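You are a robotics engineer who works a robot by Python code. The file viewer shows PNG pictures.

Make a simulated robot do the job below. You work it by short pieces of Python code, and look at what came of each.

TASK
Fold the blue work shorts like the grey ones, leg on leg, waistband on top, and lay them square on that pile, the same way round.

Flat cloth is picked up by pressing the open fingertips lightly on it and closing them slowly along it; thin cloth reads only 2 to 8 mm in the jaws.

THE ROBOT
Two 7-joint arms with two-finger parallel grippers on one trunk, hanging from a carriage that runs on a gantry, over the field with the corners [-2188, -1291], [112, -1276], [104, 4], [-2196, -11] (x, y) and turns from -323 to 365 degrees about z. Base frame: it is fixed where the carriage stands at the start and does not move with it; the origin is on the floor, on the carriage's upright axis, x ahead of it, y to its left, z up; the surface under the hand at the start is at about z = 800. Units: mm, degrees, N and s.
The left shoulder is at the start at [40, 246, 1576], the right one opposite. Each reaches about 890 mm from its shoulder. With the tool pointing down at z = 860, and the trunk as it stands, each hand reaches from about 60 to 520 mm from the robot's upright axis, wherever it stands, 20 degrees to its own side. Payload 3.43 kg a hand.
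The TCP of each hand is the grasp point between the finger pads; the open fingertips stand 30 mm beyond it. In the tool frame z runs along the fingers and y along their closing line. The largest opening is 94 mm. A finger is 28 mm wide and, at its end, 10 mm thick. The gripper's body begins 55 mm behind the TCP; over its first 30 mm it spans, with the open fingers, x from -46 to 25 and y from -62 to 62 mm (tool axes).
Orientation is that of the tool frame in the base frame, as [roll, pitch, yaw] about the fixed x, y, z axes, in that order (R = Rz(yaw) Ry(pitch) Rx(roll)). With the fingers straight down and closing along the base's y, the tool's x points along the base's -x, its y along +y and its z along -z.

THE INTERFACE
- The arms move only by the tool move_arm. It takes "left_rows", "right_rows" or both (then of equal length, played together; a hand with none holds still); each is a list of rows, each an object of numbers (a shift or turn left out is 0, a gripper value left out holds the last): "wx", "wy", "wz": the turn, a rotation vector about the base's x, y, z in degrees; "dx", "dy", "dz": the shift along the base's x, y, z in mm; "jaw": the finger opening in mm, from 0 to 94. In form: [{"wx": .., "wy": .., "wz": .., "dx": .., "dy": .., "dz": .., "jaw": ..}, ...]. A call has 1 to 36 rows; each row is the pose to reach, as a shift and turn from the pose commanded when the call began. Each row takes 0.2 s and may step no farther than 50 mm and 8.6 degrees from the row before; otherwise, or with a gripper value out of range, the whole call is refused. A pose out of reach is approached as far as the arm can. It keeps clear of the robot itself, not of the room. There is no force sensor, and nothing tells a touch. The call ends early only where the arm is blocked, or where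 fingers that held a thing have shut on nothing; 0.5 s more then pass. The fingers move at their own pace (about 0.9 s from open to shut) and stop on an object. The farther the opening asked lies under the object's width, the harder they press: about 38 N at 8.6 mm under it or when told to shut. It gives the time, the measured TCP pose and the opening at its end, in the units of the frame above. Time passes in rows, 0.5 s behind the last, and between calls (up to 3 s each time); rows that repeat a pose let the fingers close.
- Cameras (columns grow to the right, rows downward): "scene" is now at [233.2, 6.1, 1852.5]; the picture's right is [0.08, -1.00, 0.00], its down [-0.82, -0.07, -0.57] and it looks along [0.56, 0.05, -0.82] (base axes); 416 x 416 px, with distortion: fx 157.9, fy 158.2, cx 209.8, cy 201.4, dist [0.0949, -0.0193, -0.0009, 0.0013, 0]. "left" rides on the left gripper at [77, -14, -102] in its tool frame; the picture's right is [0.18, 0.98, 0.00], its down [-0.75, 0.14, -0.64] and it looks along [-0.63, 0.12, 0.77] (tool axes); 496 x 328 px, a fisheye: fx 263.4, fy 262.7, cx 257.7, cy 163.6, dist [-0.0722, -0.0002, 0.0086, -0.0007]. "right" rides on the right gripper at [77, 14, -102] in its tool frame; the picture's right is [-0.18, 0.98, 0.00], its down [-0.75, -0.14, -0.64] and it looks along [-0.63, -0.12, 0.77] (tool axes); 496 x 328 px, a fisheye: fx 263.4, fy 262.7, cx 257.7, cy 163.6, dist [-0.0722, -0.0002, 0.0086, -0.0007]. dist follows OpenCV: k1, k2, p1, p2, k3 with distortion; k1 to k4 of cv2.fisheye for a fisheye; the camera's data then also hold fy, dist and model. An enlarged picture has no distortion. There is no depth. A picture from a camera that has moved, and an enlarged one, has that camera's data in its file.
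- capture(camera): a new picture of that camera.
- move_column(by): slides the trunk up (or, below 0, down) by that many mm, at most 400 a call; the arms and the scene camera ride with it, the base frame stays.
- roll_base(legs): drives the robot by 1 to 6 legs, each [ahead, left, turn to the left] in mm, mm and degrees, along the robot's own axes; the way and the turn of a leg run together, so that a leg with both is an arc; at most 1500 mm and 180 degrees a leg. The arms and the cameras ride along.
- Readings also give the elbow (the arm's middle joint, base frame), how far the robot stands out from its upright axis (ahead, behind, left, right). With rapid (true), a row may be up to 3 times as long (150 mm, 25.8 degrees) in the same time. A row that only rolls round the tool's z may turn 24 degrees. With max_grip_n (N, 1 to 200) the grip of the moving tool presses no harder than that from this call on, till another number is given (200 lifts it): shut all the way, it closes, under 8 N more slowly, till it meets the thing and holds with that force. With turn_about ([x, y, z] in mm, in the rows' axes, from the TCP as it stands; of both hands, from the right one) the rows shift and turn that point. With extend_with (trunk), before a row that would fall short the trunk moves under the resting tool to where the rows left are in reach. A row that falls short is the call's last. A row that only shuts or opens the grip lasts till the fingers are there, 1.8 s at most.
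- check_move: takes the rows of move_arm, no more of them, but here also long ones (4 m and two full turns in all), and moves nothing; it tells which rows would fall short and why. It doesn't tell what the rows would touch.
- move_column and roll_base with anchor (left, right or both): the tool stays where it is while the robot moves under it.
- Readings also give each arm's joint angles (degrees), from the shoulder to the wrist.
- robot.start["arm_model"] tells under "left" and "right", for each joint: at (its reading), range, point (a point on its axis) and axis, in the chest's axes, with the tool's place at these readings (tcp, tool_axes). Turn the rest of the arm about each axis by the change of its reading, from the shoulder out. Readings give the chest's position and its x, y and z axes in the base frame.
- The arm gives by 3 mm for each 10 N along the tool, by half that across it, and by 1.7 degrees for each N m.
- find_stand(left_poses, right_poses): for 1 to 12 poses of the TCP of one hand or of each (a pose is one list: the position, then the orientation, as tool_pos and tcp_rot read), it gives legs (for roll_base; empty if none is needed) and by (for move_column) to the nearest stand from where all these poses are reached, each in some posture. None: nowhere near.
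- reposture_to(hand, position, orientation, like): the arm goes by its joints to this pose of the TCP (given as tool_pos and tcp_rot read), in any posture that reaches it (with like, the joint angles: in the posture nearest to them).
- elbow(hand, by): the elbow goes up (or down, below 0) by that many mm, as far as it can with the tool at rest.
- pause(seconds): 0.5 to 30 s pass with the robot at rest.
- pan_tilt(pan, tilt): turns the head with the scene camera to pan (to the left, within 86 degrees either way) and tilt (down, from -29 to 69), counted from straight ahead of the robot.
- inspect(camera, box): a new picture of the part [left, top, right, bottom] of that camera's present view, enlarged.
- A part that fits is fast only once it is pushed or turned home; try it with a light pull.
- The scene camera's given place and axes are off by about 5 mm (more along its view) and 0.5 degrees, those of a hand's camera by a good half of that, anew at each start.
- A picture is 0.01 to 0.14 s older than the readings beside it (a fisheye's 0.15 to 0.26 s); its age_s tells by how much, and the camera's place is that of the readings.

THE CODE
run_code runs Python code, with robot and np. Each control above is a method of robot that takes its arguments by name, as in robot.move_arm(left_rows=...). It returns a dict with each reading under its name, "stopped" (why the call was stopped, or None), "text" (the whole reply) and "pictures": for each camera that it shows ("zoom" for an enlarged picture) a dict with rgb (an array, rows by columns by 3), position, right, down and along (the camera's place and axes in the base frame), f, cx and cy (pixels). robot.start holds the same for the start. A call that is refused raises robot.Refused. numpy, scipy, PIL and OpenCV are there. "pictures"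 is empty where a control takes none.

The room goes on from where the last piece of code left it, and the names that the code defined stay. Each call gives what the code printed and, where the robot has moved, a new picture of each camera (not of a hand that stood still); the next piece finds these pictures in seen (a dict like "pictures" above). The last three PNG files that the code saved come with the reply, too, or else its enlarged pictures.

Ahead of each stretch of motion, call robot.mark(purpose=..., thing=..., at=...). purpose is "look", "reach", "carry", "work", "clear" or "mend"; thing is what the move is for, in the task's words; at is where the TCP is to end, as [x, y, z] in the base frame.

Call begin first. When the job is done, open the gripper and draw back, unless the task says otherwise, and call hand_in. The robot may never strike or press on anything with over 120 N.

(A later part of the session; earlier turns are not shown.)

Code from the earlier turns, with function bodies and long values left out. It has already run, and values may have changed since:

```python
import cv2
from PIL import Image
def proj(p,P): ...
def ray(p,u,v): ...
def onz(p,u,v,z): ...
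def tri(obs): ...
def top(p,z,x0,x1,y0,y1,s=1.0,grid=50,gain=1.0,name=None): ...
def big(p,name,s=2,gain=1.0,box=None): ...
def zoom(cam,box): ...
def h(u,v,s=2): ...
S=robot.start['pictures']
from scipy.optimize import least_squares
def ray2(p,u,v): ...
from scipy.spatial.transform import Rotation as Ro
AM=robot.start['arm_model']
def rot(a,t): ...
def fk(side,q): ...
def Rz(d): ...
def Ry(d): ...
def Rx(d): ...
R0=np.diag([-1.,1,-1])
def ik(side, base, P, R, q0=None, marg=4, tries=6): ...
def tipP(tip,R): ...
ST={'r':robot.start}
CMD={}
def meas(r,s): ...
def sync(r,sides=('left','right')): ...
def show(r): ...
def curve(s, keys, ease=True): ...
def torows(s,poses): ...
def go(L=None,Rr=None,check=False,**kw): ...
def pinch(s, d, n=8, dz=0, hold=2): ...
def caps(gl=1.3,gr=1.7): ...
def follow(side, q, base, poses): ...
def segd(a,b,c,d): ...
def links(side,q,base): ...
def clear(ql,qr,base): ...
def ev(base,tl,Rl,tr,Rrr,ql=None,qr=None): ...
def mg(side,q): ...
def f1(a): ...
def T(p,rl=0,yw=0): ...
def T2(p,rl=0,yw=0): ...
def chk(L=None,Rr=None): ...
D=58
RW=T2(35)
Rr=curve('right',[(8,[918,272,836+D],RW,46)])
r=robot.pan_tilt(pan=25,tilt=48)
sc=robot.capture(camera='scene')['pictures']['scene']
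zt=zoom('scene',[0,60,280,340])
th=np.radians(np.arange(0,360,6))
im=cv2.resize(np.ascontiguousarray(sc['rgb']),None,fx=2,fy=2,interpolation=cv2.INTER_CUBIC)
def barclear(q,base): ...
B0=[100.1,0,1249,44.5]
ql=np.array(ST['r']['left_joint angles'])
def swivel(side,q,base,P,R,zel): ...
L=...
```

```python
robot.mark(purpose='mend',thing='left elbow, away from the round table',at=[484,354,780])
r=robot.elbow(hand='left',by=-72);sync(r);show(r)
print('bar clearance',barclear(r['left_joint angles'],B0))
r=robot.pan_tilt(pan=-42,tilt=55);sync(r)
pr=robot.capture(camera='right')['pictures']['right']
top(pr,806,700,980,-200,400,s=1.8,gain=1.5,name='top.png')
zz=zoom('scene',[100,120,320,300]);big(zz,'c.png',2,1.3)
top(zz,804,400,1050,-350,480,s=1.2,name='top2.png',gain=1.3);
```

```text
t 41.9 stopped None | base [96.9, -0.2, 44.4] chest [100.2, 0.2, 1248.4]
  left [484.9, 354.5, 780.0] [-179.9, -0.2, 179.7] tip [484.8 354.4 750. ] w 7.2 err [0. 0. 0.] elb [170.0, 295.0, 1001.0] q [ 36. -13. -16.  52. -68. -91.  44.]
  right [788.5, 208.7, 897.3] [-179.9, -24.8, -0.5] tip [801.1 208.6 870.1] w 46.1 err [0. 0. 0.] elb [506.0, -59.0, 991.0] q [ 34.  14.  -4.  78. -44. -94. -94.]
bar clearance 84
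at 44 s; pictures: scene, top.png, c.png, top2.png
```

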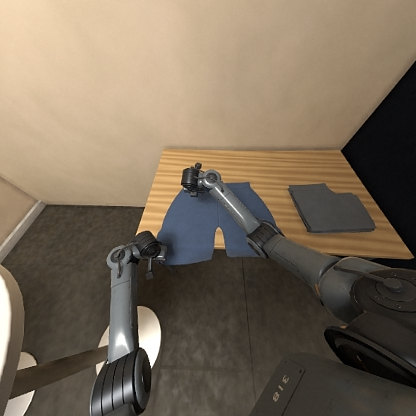

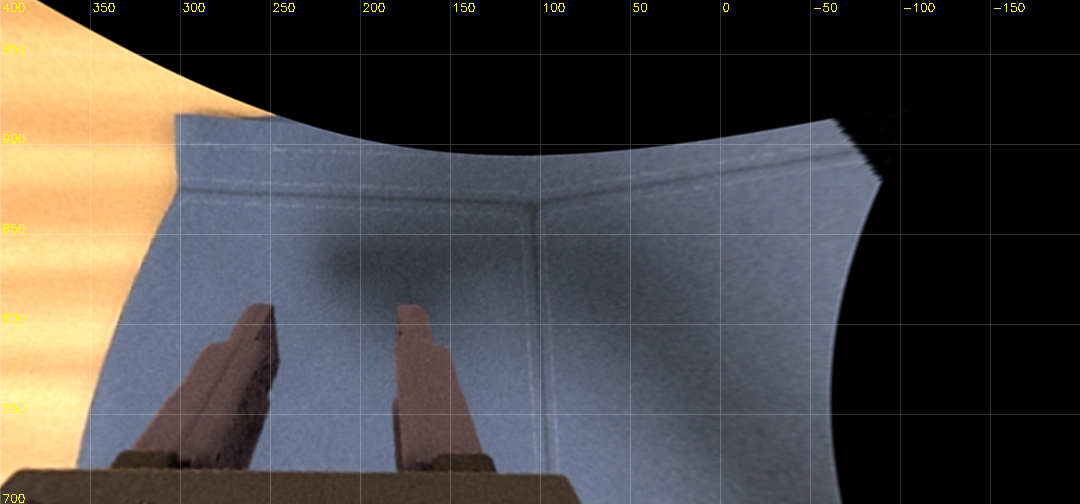

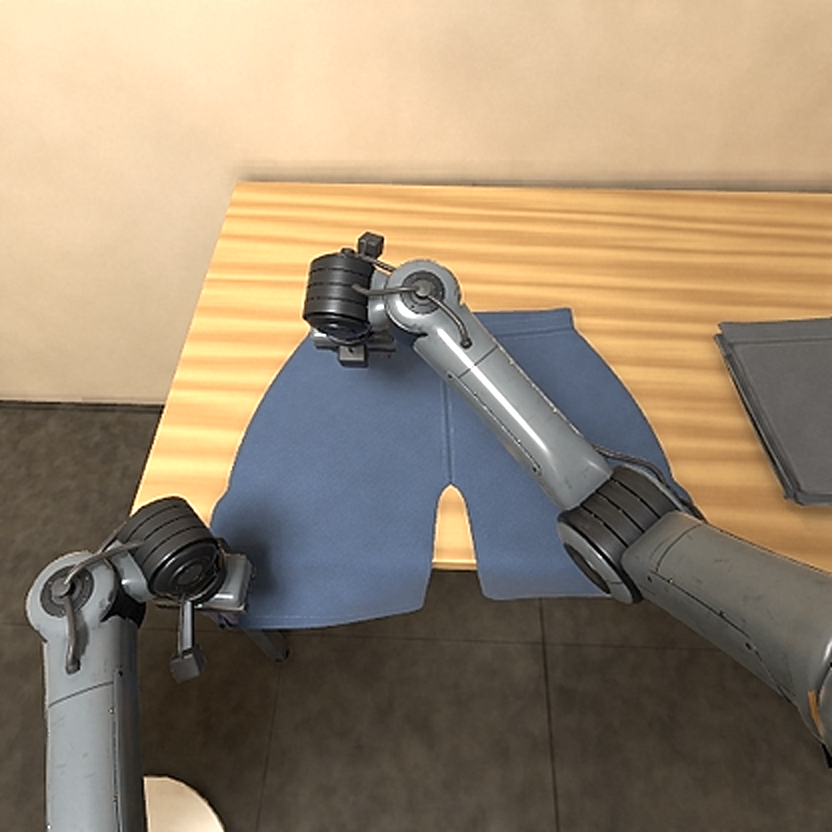

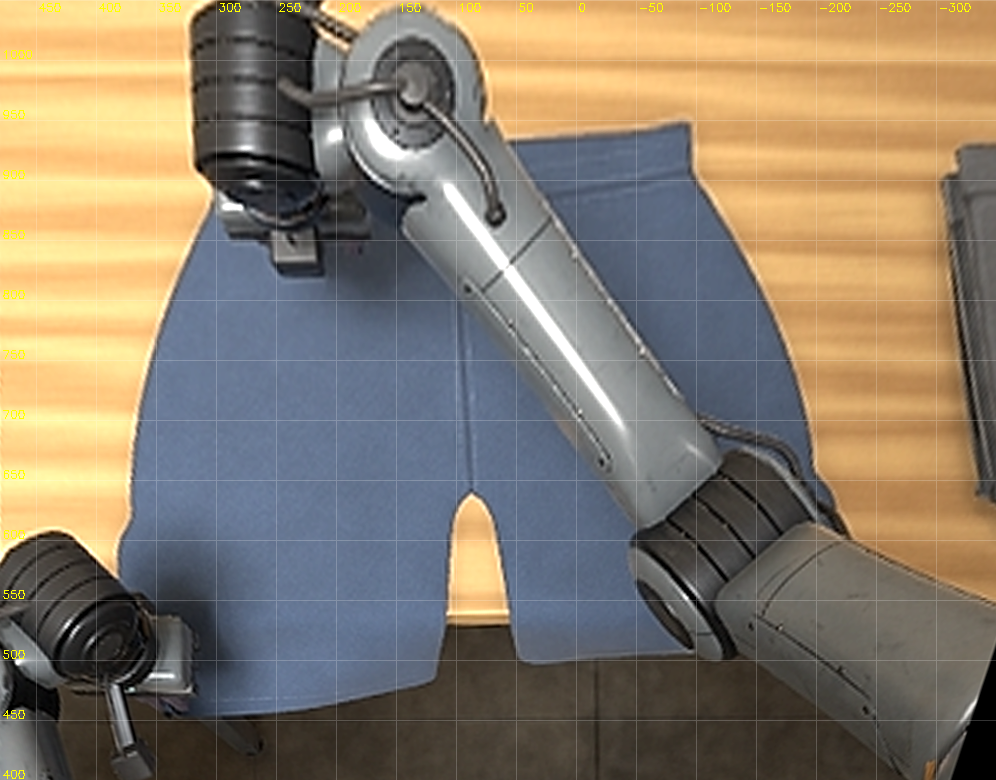

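```python
_go=go
def go(*a,**k):
    r=_go(*a,**k)
    if r is None: raise SystemExit('not moved')
    if r['stopped'] or 'out of reach' in r['text']:
        sync(r);print(r['text']);raise SystemExit('stopped')
    return r
L=curve('left',[(4,[474,353,762],T(18),None),(9,[461,351,806],T(38),None)])
for (e,qq,el) in follow('left',ST['r']['left_joint angles'],B0,L): print('    ',e,qq.astype(int).tolist(),el,barclear(qq,B0))
for p in (28,30,32,34): print(p,chk(None,curve('right',[(8,[898,283,835],T2(p,0,3.8),46),(12,[902,284,805],T2(p,0,3.8),46)])))
print(chk(L))
```

```text
0.0 [34, -12, -17, 55, -69, -89, 45] [162. 294. 994.] 88
     0.0 [30, -10, -17, 63, -71, -86, 46] [142. 292. 978.] 95
     0.0 [26, -6, -20, 72, -70, -81, 46] [114. 293. 961.] 100
     0.0 [23, -2, -22, 79, -67, -76, 46] [ 88. 297. 950.] 103
     0.0 [21, 1, -24, 85, -63, -71, 45] [ 64. 302. 942.] 104
     0.0 [18, 5, -25, 91, -59, -66, 43] [ 38. 305. 935.] 107
     0.0 [15, 8, -26, 96, -55, -62, 41] [ 15. 307. 931.] 112
     0.0 [13, 10, -26, 99, -52, -59, 40] [ -1. 308. 928.] 115
     0.0 [12, 11, -26, 101, -50, -58, 39] [ -8. 309. 928.] 115
28 every row is in reach
30 every row is in reach
32 every row is in reach
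34 every row is in reach
every row is in reach
at 44 s; pictures: scene
```

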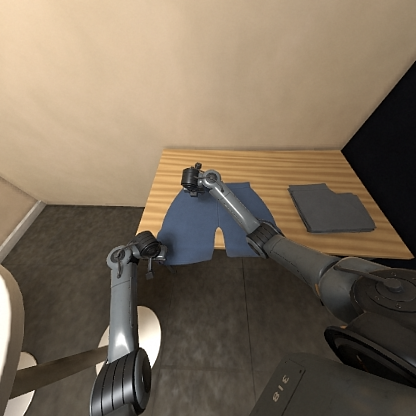

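```python
robot.mark(purpose='reach',thing='left waist corner of the blue work shorts',at=[887,283,835])
RW=T2(30,0,3.8)
L=curve('left',[(4,[477,353,762],T(16),None),(9,[466,351,804],T(35),None)])
Rr=curve('right',[(9,[899,283,830],RW,46)])
r=go(L,Rr)
print('bar clearance',barclear(r['left_joint angles'],B0))
caps()
```

```text
left rows 9 max step [11.4  5.3]
   right rows 9 max step [21.2  1.1]
t 46.4 stopped None | base [96.9, -0.2, 44.4] chest [99.9, -0.0, 1248.4]
  left [448.5, 350.9, 828.2] [-179.9, 35.0, -179.8] tip [465.7 350.9 803.6] w 7.2 err [-0.3 -0.1 -0.4] elb [11.0, 308.0, 929.0] q [ 15.   8. -26.  98. -55. -61.  42.]
  right [884.1, 281.9, 855.8] [179.8, -30.2, 4.0] tip [899.2 282.8 829.9] w 46.1 err [ 0.1 -0.1 -0.2] elb [561.0, 11.0, 1097.0] q [  58.   15.  -33.   32.  -23.  -61. -103.]
bar clearance 110
at 47 s; pictures: scene, right, left, a.png, b.png
```

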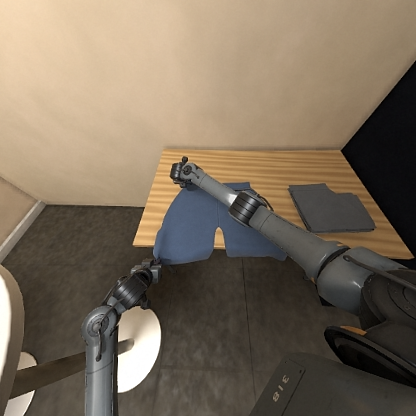

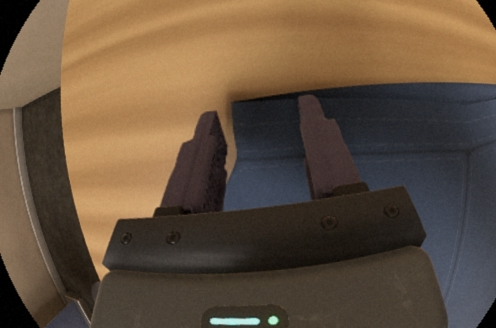

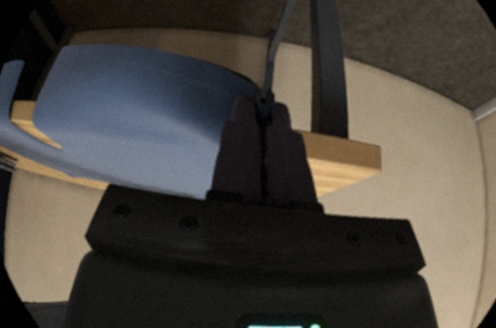

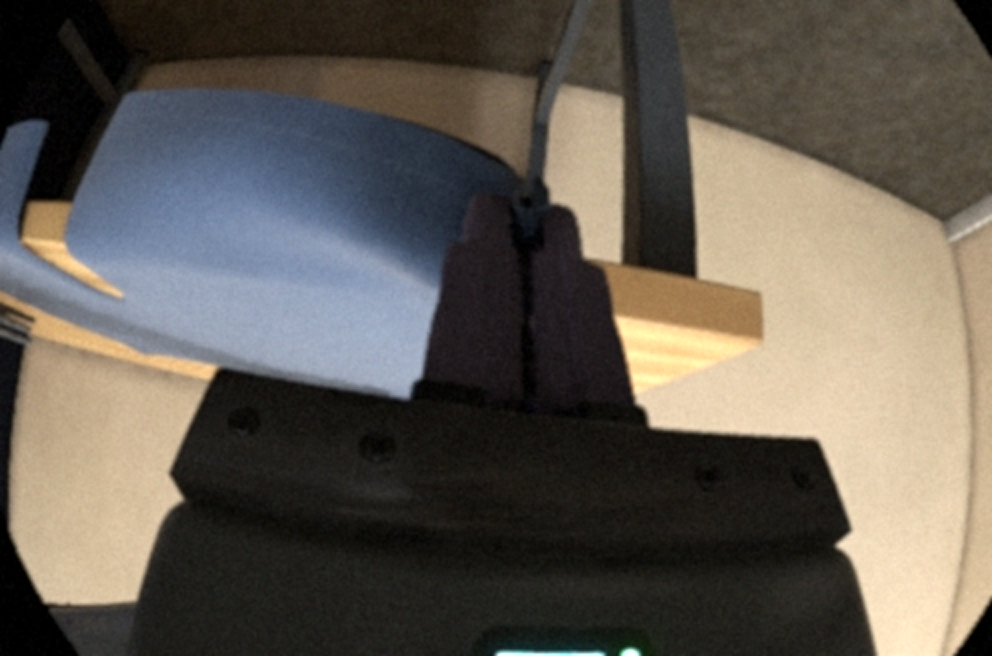

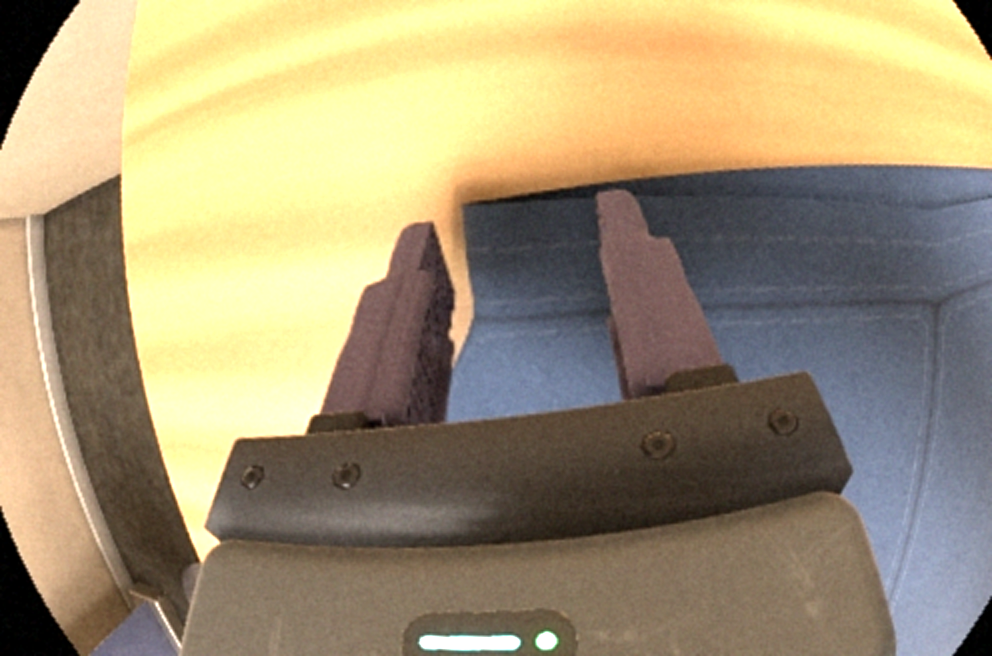

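```python
pr=seen['right']
c1=onz(pr,*h(464,205),809);c2=onz(pr,*h(473,319),807);c3=onz(pr,*h(939,304),805);print(c1,c2,c3)
Rr=curve('right',[(5,[903,283,807.5],RW,46)])
r=go(None,Rr)
big(robot.capture(camera='right')['pictures']['right'],'b.png',2,1.7)
```

```text
[914.51835046 301.53045716 809.        ] [875.13821198 302.69809689 807.        ] [866.90399722 102.88162235 805.        ]
   right rows 5 max step [6.8 0. ]
t 48.1 stopped None | base [96.9, -0.2, 44.4] chest [100.2, -0.1, 1248.5]
  left [448.9, 350.8, 828.1] [-179.9, 35.0, -179.8] tip [466.1 350.8 803.5] w 7.2 err [ 0.1 -0.2 -0.5] elb [11.0, 308.0, 930.0] q [ 15.   8. -26.  98. -55. -61.  42.]
  right [888.2, 282.3, 835.8] [179.7, -30.2, 3.9] tip [903.3 283.2 809.9] w 46.1 err [0.2 0.3 2.3] elb [555.0, 30.0, 1107.9] q [  61.   12.  -35.   22.  -19.  -56. -107.]
at 49 s; pictures: scene, right, b.png
```

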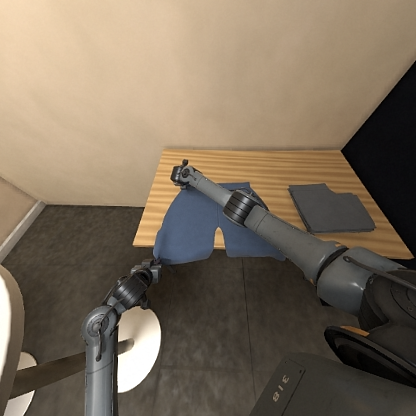

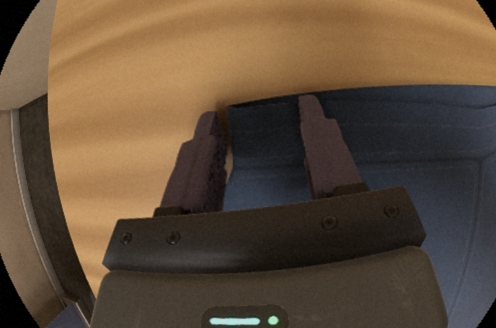

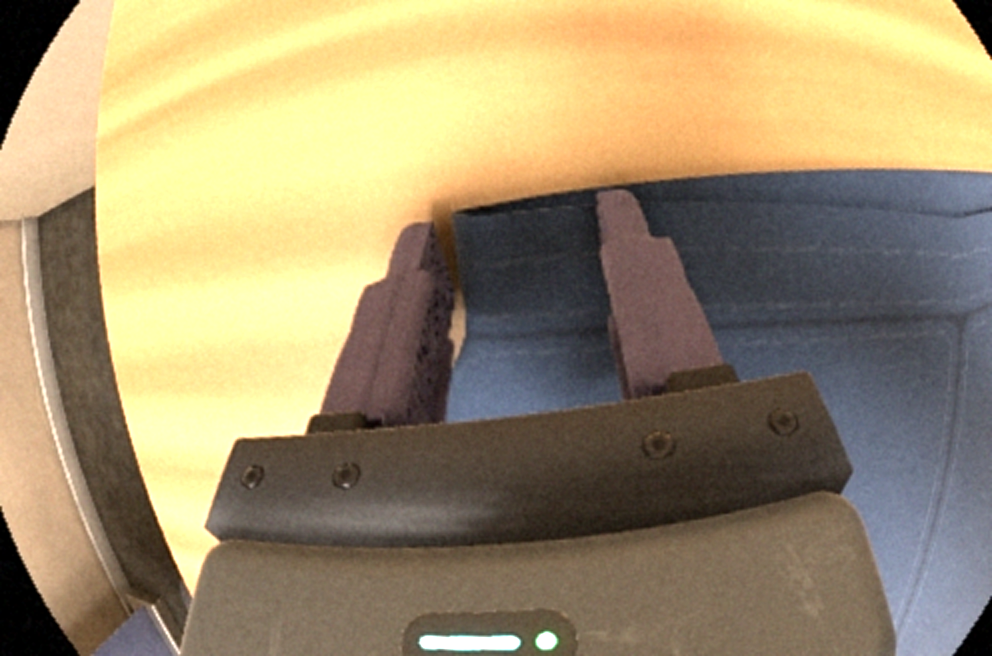

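```python
r=go(None,pinch('right',[1.2,-19,0],dz=0))
big(robot.capture(camera='right')['pictures']['right'],'b.png',2,1.7)
big(zoom('right',[200,50,340,170]),'a.png',2,2.2)
```

```text
right rows 10 max step [2.4 0. ]
t 50.6 stopped None | base [96.9, -0.2, 44.4] chest [100.2, 0.3, 1248.4]
  left [449.0, 351.4, 828.2] [-179.9, 35.0, -179.8] tip [466.2 351.4 803.6] w 7.2 err [ 0.2  0.4 -0.4] elb [11.0, 308.0, 929.0] q [ 15.   8. -26.  98. -55. -61.  42.]
  right [889.7, 264.9, 836.1] [-179.7, -30.2, 3.7] tip [904.7 266.  810.2] w 7.9 err [0.5 1.9 2.6] elb [563.0, -1.0, 1088.0] q [  56.   16.  -34.   32.  -24.  -59. -102.]
at 51 s; pictures: scene, right, b.png, a.png
```

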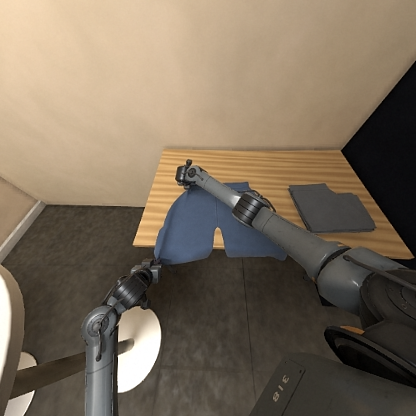

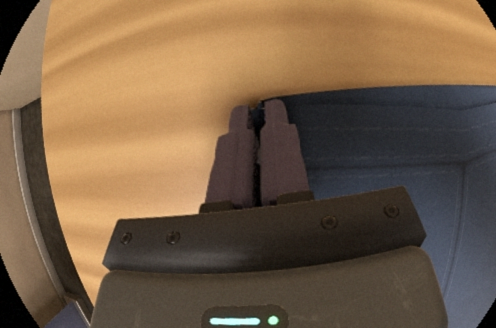

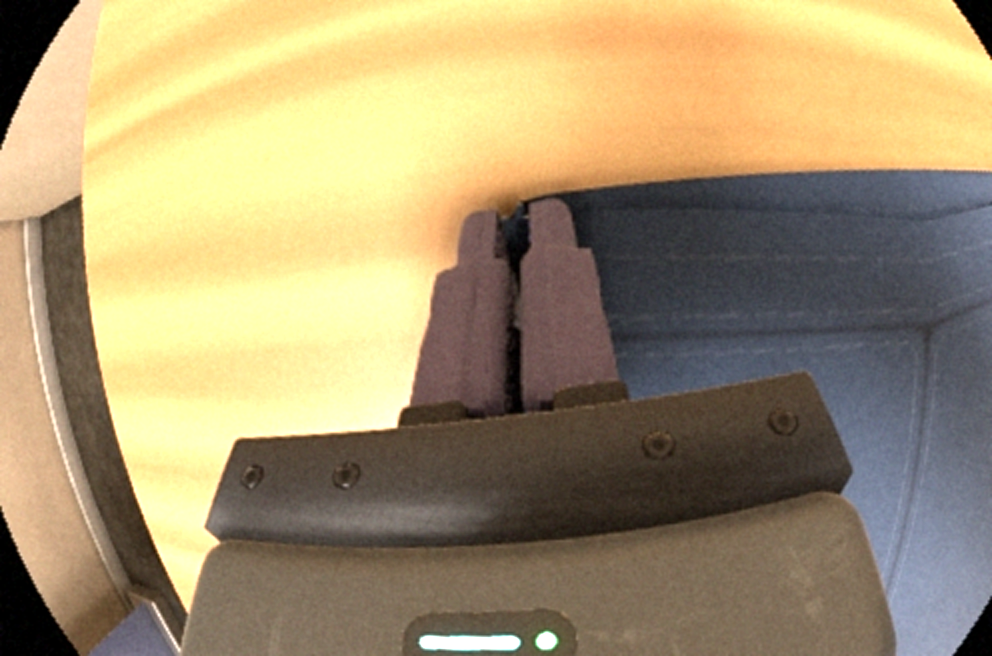

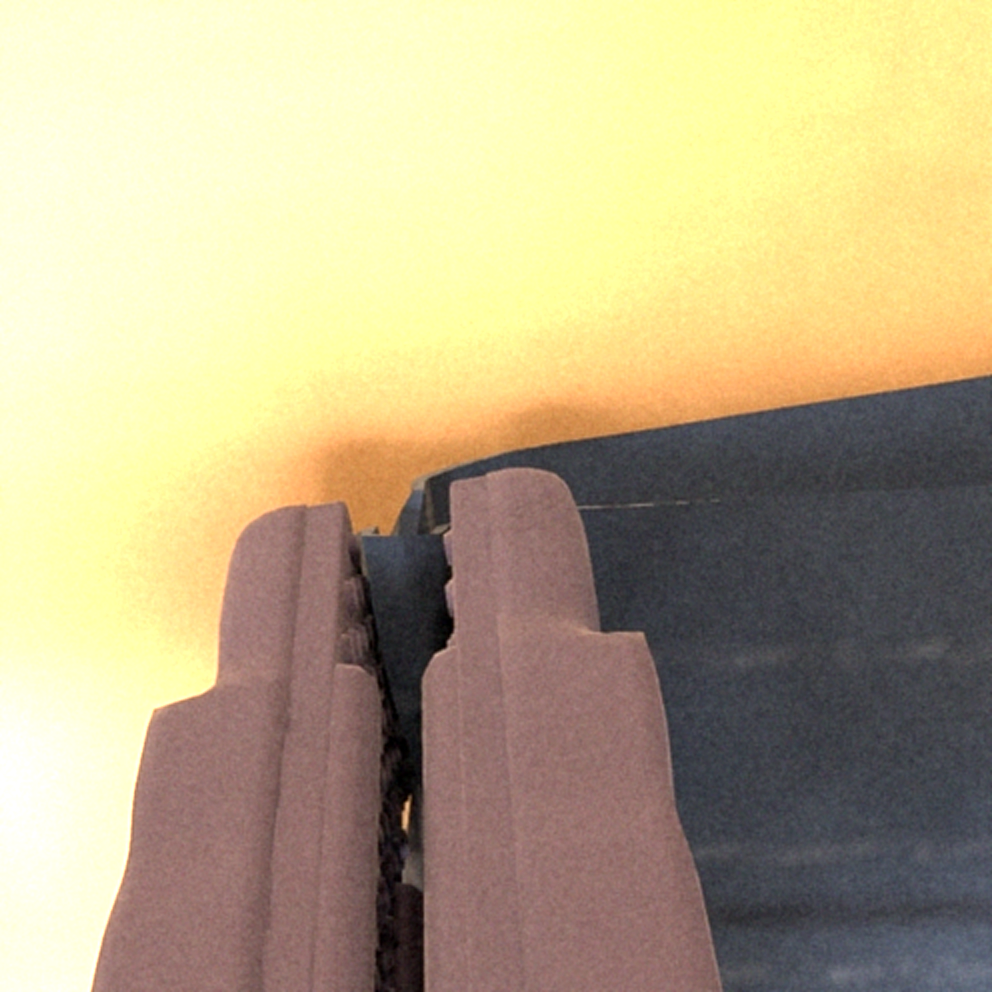

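```python
O=np.array([642,88,803.]);A=3.8;U=Rz(A)[:,0];V=Rz(A)[:,1]
def W(u,v,hh): return O+u*U+v*V+[0,0,hh]
def TL(p,rl=0): return T(p,rl,A)
def TR(p,rl=0): return T2(p,rl,A)
L1=curve('left',[(3,W(-160,264,35),TL(37),None),(8,W(-162,215,135),TL(42),None),(13,W(-160,150,205),TL(45,-5),None)])
R1=curve('right',[(3,W(275,155,25),TR(30),None),(8,W(278,138,62),TR(30,2),None),(13,W(281,118,85),TR(30,5),None)])
fl=follow('left',ST['r']['left_joint angles'],B0,L1);fr=follow('right',ST['r']['right_joint angles'],B0,R1)
for a,b in list(zip(fl,fr))[::2]: print(f1(a),barclear(a[1],B0),f1(b),clear(a[1],b[1],np.array(B0)))
print(chk(L1,R1))
sv=dict(CMD);sh=np.array([3,-240,0]);B1=np.array(B0)+[3,-240,0,0]
CMD['left']=(L1[-1][0]+sh,L1[-1][1]);CMD['right']=(R1[-1][0]+sh,R1[-1][1])
L3=curve('left',[(5,W(-170,-175,170),TL(42,-5),None),(10,W(-169,-240,85),TL(38,-5),None),(14,W(-166,-266,15),TL(35,-5),None)])
R3=curve('right',[(5,W(272,-133,65),TR(30,15),None),(10,W(274,-148,36),TR(30,25),None),(14,W(274,-153,20),TR(30,30),None)])
CMD.update(sv)
for a,b in list(zip(follow('left',fl[-1][1],B1,L3),follow('right',fr[-1][1],B1,R3)))[1::2]: print(f1(a),barclear(a[1],B1),f1(b),clear(a[1],b[1],B1))
```

```text
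e0 q[14, 8, -26, 99, -55, -62, 43] el[10, 306, 929] 111 e0 q[56, 16, -33, 32, -24, -59, -102] el[563, -2, 1088] 293
e0 q[13, 7, -25, 104, -56, -66, 47] el[12, 296, 927] 93 e0 q[56, 18, -32, 36, -27, -62, -101] el[567, -10, 1087] 296
e0 q[12, 2, -21, 109, -66, -71, 52] el[30, 273, 924] 70 e0 q[55, 20, -30, 40, -30, -64, -99] el[571, -20, 1085] 289
e0 q[10, -13, -12, 113, -82, -81, 55] el[74, 206, 930] 55 e0 q[54, 21, -27, 45, -34, -66, -97] el[574, -33, 1082] 265
e0 q[2, -22, -13, 120, -63, -88, 30] el[77, 136, 938] 82 e0 q[53, 23, -24, 49, -37, -67, -96] el[577, -44, 1078] 257
e0 q[-1, -22, -22, 124, -43, -92, 19] el[70, 122, 939] 113 e0 q[51, 24, -21, 52, -40, -68, -95] el[577, -55, 1073] 235
e0 q[-1, -22, -26, 126, -37, -93, 17] el[70, 120, 940] 124 e0 q[50, 25, -19, 54, -41, -69, -94] el[577, -61, 1070] 225
every row is in reach
e0 q[1, -18, -31, 125, -37, -92, 24] el[64, -98, 931] 369 e0 q[48, 25, -17, 56, -41, -66, -94] el[579, -309, 1064] 205
e0 q[6, -11, -41, 122, -35, -91, 37] el[59, -56, 924] 392 e0 q[45, 26, -14, 58, -41, -61, -93] el[574, -324, 1052] 175
e0 q[11, -7, -50, 119, -33, -89, 46] el[62, -24, 925] 379 e0 q[42, 28, -12, 59, -41, -57, -93] el[570, -337, 1043] 153
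e0 q[16, -3, -59, 114, -29, -86, 53] el[67, 8, 929] 362 e0 q[39, 28, -10, 60, -40, -52, -93] el[565, -350, 1033] 139
e0 q[20, -1, -66, 109, -25, -82, 58] el[75, 29, 936] 348 e0 q[36, 29, -8, 60, -39, -47, -93] el[560, -360, 1026] 139
e0 q[24, -1, -73, 103, -21, -77, 61] el[85, 40, 942] 337 e0 q[34, 29, -7, 60, -38, -43, -93] el[555, -366, 1020] 131
e0 q[25, -1, -77, 99, -19, -74, 62] el[90, 42, 945] 335 e0 q[33, 29, -6, 59, -37, -40, -93] el[553, -370, 1017] 132
at 51 s; pictures: scene
```

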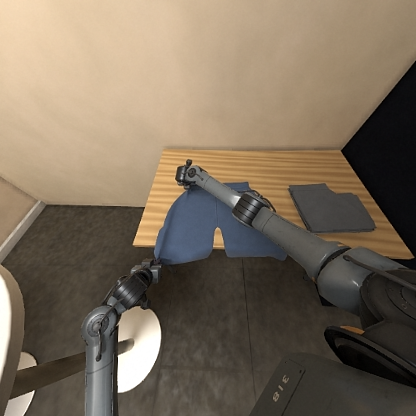

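```python
def family(side,base,P,R,q0):
    base=np.array(base,float);B=Rz(base[3]);Pc=B.T@(P-base[:3]);Rc=B.T@R;rg=np.array(AM[side]['range']);out=[]
    rs=np.random.RandomState(1)
    for q5 in (-83,-70,-55,-40,-25,-10,10,30,55,83):
        got=[]
        for k in range(5):
            qi=np.array(q0,float) if k==0 else rg[:,0]+(rg[:,1]-rg[:,0])*(.2+.6*rs.rand(7))
            def f(x):
                q=np.r_[x[:4],q5,x[4:]];p,r_,_=fk(side,q);return np.r_[p-Pc,Ro.from_matrix(r_@Rc.T).as_rotvec()*300]
            idx=[0,1,2,3,5,6]
            s=least_squares(f,np.clip(qi[idx],rg[idx,0]+.1,rg[idx,1]-.1),bounds=(rg[idx,0],rg[idx,1]),max_nfev=40)
            q=np.r_[s.x[:4],q5,s.x[4:]]
            if np.linalg.norm(s.fun)<1 and not any(np.abs(q-g).max()<3 for g in got): got.append(q)
        out+=got
    return out
for (v,hh,p,rl) in [(255,70,40,0),(225,130,45,0),(225,130,45,-15),(190,170,45,-15)]:
    print('v,h,p,rl',v,hh,p,rl)
    Rl=TL(p,rl)
    for q in family('left',B0,tipP(W(-160,v,hh),Rl),Rl,ST['r']['left_joint angles']):
        print('   ',q.astype(int).tolist(),links('left',q,np.array(B0))[0][1].round(),barclear(q,B0))
```

```text
v,h,p,rl 255 70 40 0
    [6, -4, -15, 109, -55, -73, 32] [ 29. 224. 917.] 88
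    [39, 27, -57, 109, -55, -50, 85] [  14.  448. 1019.] 14
    [0, -11, -12, 111, -40, -76, 10] [ 33. 177. 919.] 105
    [71, 31, -95, 111, -40, -39, 106] [  54.  514. 1149.] -55
    [-1, -14, -13, 112, -25, -77, -6] [ 35. 150. 923.] 105
    [95, 22, -124, 112, -25, -33, 123] [ 111.  506. 1260.] -48
    [-3, -17, -14, 112, -10, -78, -21] [ 39. 132. 927.] 105
    [110, 7, -144, 112, -10, -30, 138] [ 171.  450. 1343.] -6
    [-4, -20, -17, 112, 10, -78, -41] [ 49. 114. 934.] 105
v,h,p,rl 225 130 45 0
    [28, 16, -39, 116, -70, -61, 83] [ 30. 382. 969.] 24
    [7, -8, -15, 116, -70, -76, 47] [ 50. 216. 922.] 57
    [2, -13, -14, 118, -55, -79, 27] [ 46. 174. 922.] 79
    [55, 30, -71, 118, -55, -49, 103] [  41.  489. 1084.] -43
    [-1, -14, -15, 119, -40, -80, 11] [ 39. 154. 923.] 96
    [83, 29, -102, 119, -40, -42, 119] [  77.  519. 1207.] -48
    [-3, -15, -18, 120, -25, -80, -2] [ 34. 141. 924.] 101
    [104, 19, -126, 120, -25, -37, 133] [ 124.  492. 1316.] 0
    [-4, -15, -21, 120, -10, -80, -15] [ 32. 132. 925.] 101
    [119, 3, -143, 120, -10, -35, 146] [ 172.  422. 1395.] 42
    [-4, -16, -25, 120, 10, -80, -33] [ 35. 125. 928.] 101
    [-4, -18, -28, 120, 30, -80, -51] [ 46. 119. 932.] 101
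    [-1, -22, -30, 118, 55, -79, -75] [ 71. 110. 943.] 101
v,h,p,rl 225 130 45 -15
    [18, 4, -19, 112, -83, -55, 82] [ 43. 312. 938.] 9
    [27, 18, -35, 114, -70, -46, 90] [ 16. 393. 972.] -1
    [44, 31, -57, 116, -55, -37, 100] [   6.  470. 1043.] -14
    [65, 37, -83, 117, -40, -31, 110] [  19.  517. 1133.] -55
    [87, 34, -109, 118, -25, -27, 121] [  50.  530. 1227.] -48
    [105, 25, -131, 118, -10, -25, 131] [  92.  509. 1312.] -36
v,h,p,rl 190 170 45 -15
    [32, 12, -35, 117, -83, -50, 104] [ 58. 384. 979.] 1
    [43, 23, -50, 119, -70, -43, 110] [  46.  448. 1030.] -22
    [61, 31, -71, 120, -55, -37, 118] [  46.  502. 1112.] -55
    [82, 32, -95, 121, -40, -31, 127] [  62.  524. 1206.] -33
    [101, 26, -117, 122, -25, -28, 136] [  88.  513. 1298.] 0
    [116, 16, -134, 123, -10, -26, 145] [ 122.  472. 1376.] 27
    [2, -22, -31, 120, 55, -93, -61] [ 84. 130. 943.] 88
    [11, -14, -38, 117, 83, -97, -75] [ 94. 191. 938.] 88
at 51 s; pictures: none, as the robot has not moved
```

```python
robot.mark(purpose='work',thing='left leg of the blue work shorts, folded onto the right leg',at=[912,-60,845])
L1=curve('left',[(8,W(-151,256,65),TL(42),None)])
R1=curve('right',[(3,W(275,153,33),TR(30),None),(8,W(280,118,88),TR(30,4),None)])
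fl=follow('left',ST['r']['left_joint angles'],B0,L1)
for a in fl[1::2]: print(f1(a),barclear(a[1],B0))
r=go(L1,R1)
print('bar',barclear(r['left_joint angles'],B0))
caps()
zz=zoom('scene',[100,120,320,300]);big(zz,'c.png',2,1.3)
```

```text
e0 q[14, 8, -26, 100, -55, -62, 43] el[10, 307, 929] 107
e0 q[14, 8, -25, 103, -54, -63, 44] el[9, 302, 928] 91
e0 q[13, 8, -26, 107, -53, -64, 45] el[8, 299, 927] 84
e0 q[13, 8, -26, 108, -53, -64, 46] el[8, 299, 927] 80
   left rows 8 max step [11.9  1.5]
   right rows 8 max step [17.3  1.2]
t 52.7 stopped None | base [96.9, -0.2, 44.4] chest [100.0, -0.0, 1248.4]
  left [453.9, 331.7, 889.9] [179.9, 41.7, -176.5] tip [473.8 333.  867.5] w 7.2 err [-0.4 -0.4 -0.4] elb [10.0, 294.0, 925.0] q [ 13.   7. -25. 108. -54. -65.  46.]
  right [898.7, 222.0, 916.8] [-175.6, -30.0, 1.6] tip [913.6 224.7 890.9] w 7.6 err [-0.   0.5 -0.1] elb [577.0, -58.0, 1071.0] q [ 50.  24. -19.  54. -41. -70. -95.]
bar 79
at 53 s; pictures: scene, right, left, a.png, b.png, c.png
```

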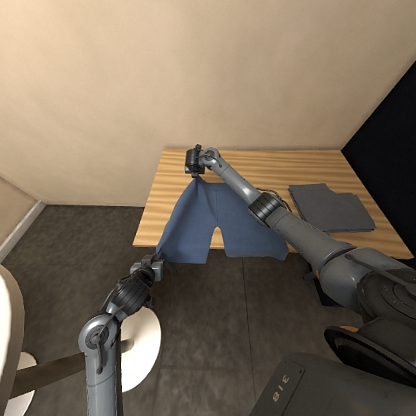

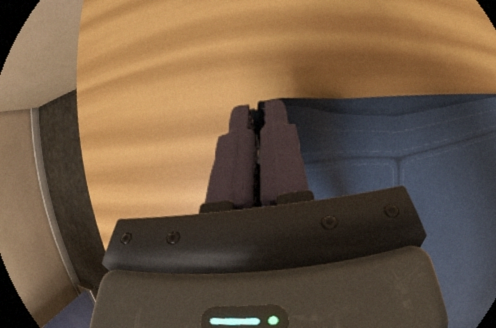

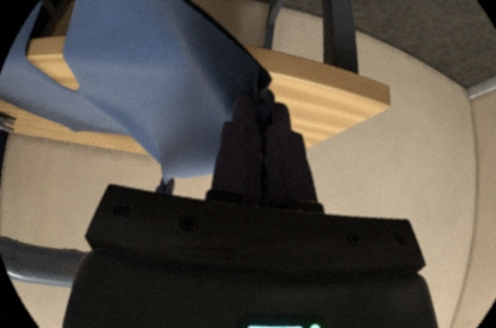

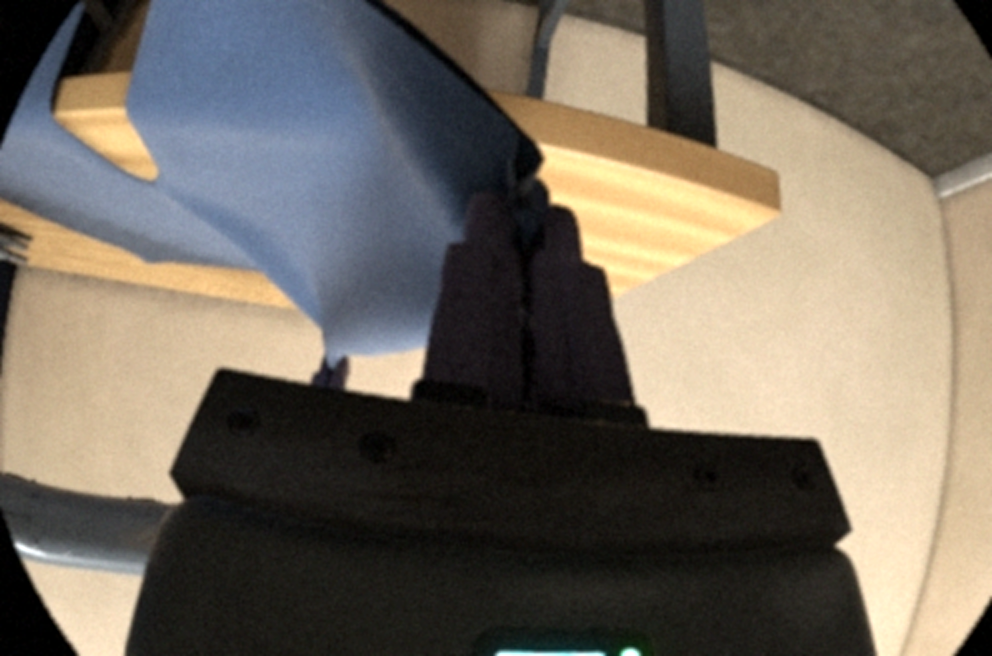

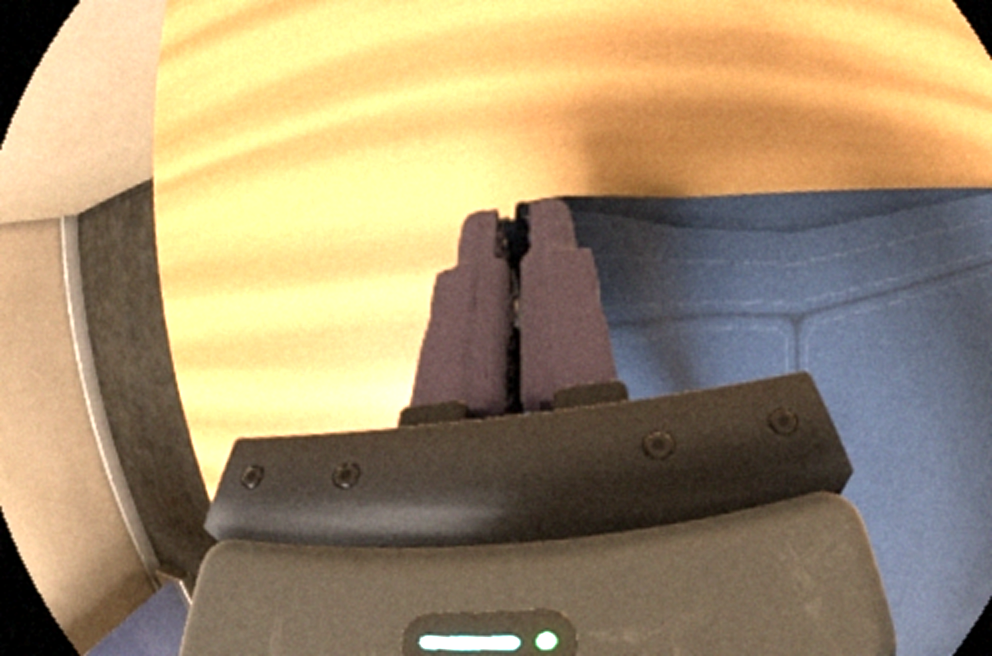

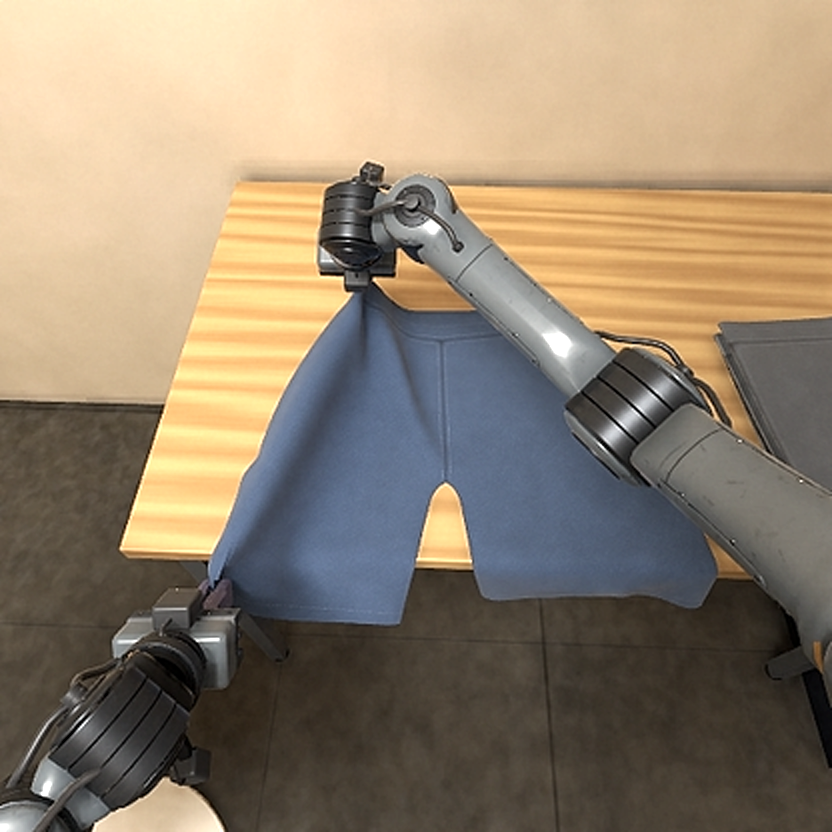

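```python
hd=np.degrees(np.arctan2(ST['r']['chest axes'][0][1],ST['r']['chest axes'][0][0]))
d=Rz(hd).T@np.array([3,-230,0]);print(hd,d)
r=robot.roll_base(legs=[[float(d[0]),float(d[1]),0]]);sync(r);show(r)
caps()
zz=zoom('scene',[60,110,290,310]);big(zz,'c.png',2,1.3)
```

```text
44.50975036208692 [-159.09765192 -166.12325891    0.        ]
t 55.2 stopped None | base [103.0, -225.5, 44.7] chest [102.9, -229.1, 1248.4]
  left [456.7, 103.2, 890.1] [-179.9, 42.0, -176.2] tip [476.7 104.5 867.8] w 7.2 err [0. 0. 0.] elb [11.0, 65.0, 925.0] q [ 13.   7. -25. 108. -53. -64.  45.]
  right [901.5, -6.5, 916.9] [-175.4, -30.0, 1.5] tip [916.4  -3.7 891. ] w 7.6 err [0. 0. 0.] elb [580.0, -287.0, 1071.0] q [ 50.  24. -19.  54. -41. -70. -95.]
at 55 s; pictures: scene, right, left, a.png, b.png, c.png
```

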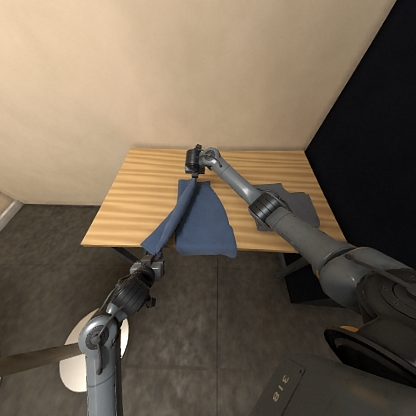

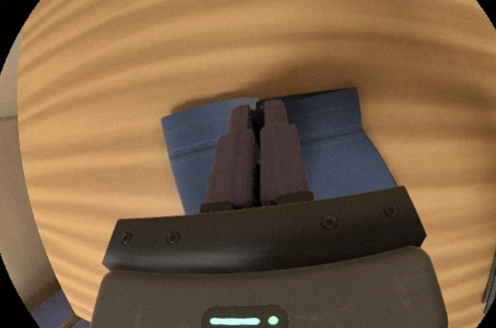

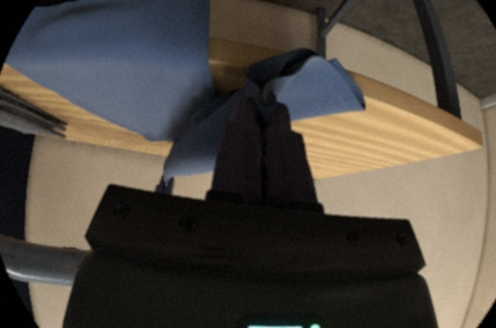

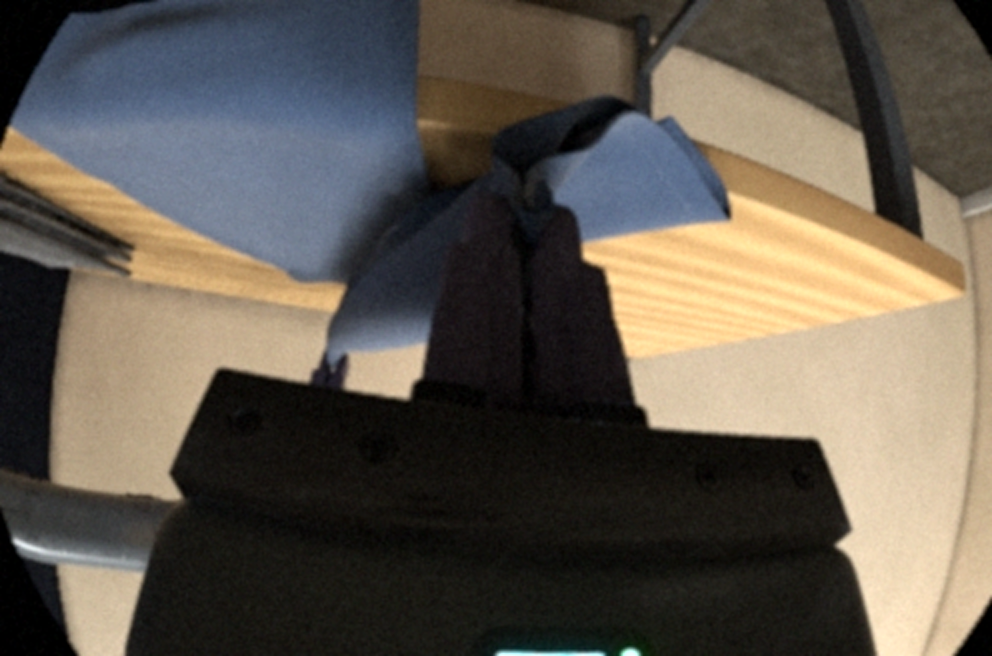

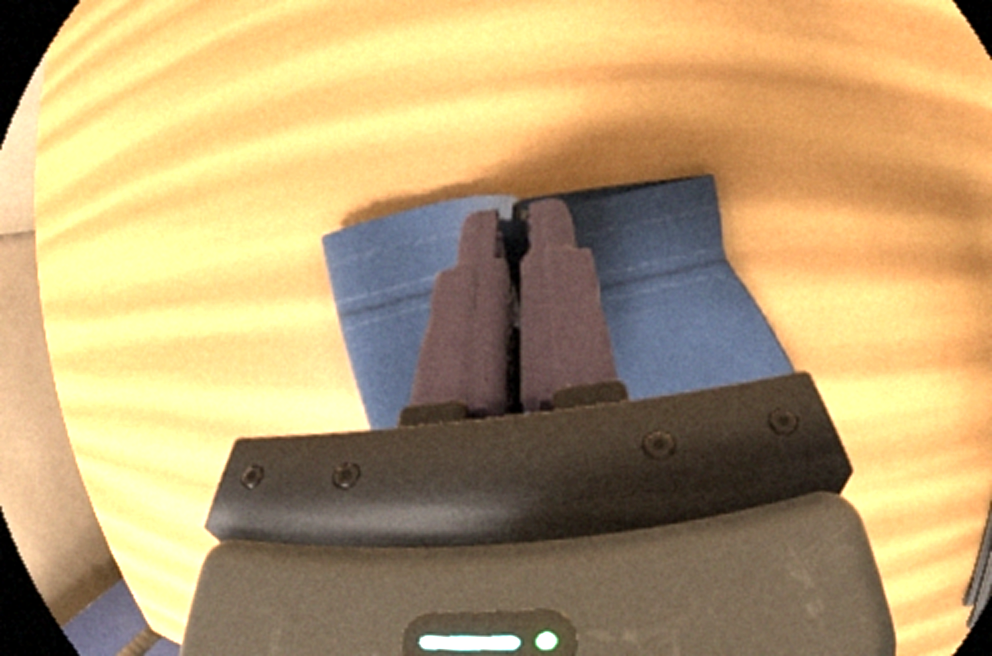

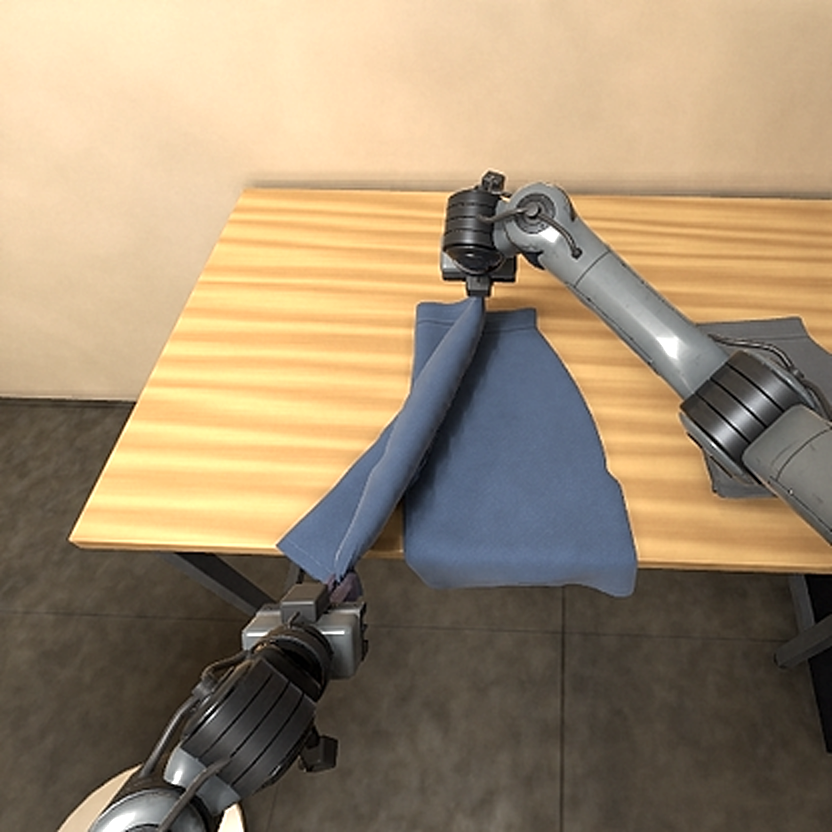

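```python
def base():
    r=ST['r'];return np.r_[r['chest position'],np.degrees(np.arctan2(r['chest axes'][0][1],r['chest axes'][0][0]))]
B1=base()
top(zz,804,400,1050,-350,380,s=1.3,name='top2.png',gain=1.3)
pr=seen['right'];print('right waist corner',onz(pr,*h(713,176),809),onz(pr,*h(724,260),807))
L3=curve('left',[(6,W(-160,-25,195),TL(48,0),None),(10,W(-164,-115,220),TL(50,8),None),(15,W(-167,-205,155),TL(48,15),None),(20,W(-168,-250,80),TL(45,20),None)])
R3=curve('right',[(6,W(272,-100,102),TR(30,10),None),(10,W(273,-104,100),TR(30,15),None),(15,W(274,-125,78),TR(30,24),None),(20,W(274,-143,48),TR(30,30),None)])
for a,b in list(zip(follow('left',ST['r']['left_joint angles'],B1,L3),follow('right',ST['r']['right_joint angles'],B1,R3)))[1::2]: print(f1(a),barclear(a[1],B1),f1(b),clear(a[1],b[1],B1))
print(chk(L3,R3))
```

```text
right waist corner [940.42132719 -81.73038607 809.        ] [901.83474282 -84.1097236  807.        ]
e0 q[13, 3, -22, 111, -61, -68, 49] el[28, 50, 924] 238 e0 q[50, 24, -18, 54, -41, -70, -95] el[580, -286, 1071] 313
e0 q[23, 3, -26, 115, -83, -68, 79] el[67, 89, 947] 234 e0 q[50, 24, -16, 55, -41, -69, -95] el[580, -286, 1070] 285
e0 q[45, 16, -48, 119, -83, -58, 110] el[88, 198, 1027] 168 e0 q[49, 24, -14, 56, -42, -67, -94] el[579, -289, 1068] 272
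e0 q[65, 15, -69, 122, -83, -56, 133] el[137, 232, 1116] 105 e0 q[48, 24, -13, 57, -42, -66, -94] el[578, -295, 1063] 226
e0 q[89, 3, -91, 122, -83, -51, 160] el[209, 204, 1241] 152 e0 q[46, 25, -11, 59, -43, -64, -93] el[575, -302, 1057] 179
e4 q[96, -8, -99, 118, -83, -49, 171] el[248, 150, 1278] 221 e0 q[44, 26, -8, 61, -43, -60, -93] el[571, -314, 1047] 146
e14 q[93, -16, -102, 111, -83, -51, 171] el[270, 111, 1258] 257 e0 q[40, 27, -6, 62, -43, -56, -92] el[566, -328, 1037] 105
e18 q[90, -22, -106, 105, -83, -52, 171] el[283, 77, 1238] 287 e0 q[37, 28, -4, 63, -43, -52, -92] el[561, -341, 1028] 79
e28 q[77, -22, -106, 98, -83, -62, 161] el[276, 69, 1169] 285 e0 q[35, 28, -3, 63, -42, -47, -92] el[555, -352, 1020] 76
e28 q[65, -22, -103, 91, -83, -72, 151] el[261, 54, 1114] 297 e0 q[33, 29, -2, 63, -41, -45, -92] el[553, -359, 1017] 75
left hand would fall short: row 13, 14, 15, 16, 17, 18, 19, 20 (row 13: joint 5, 7 at its end (1 is at the shoulder); short by 17.0 mm and 1.0 degrees; another posture of the arm reaches the last pose; with extend_with the robot looks for a place from which the rows are in reach)
at 55 s; pictures: scene, top2.png
```

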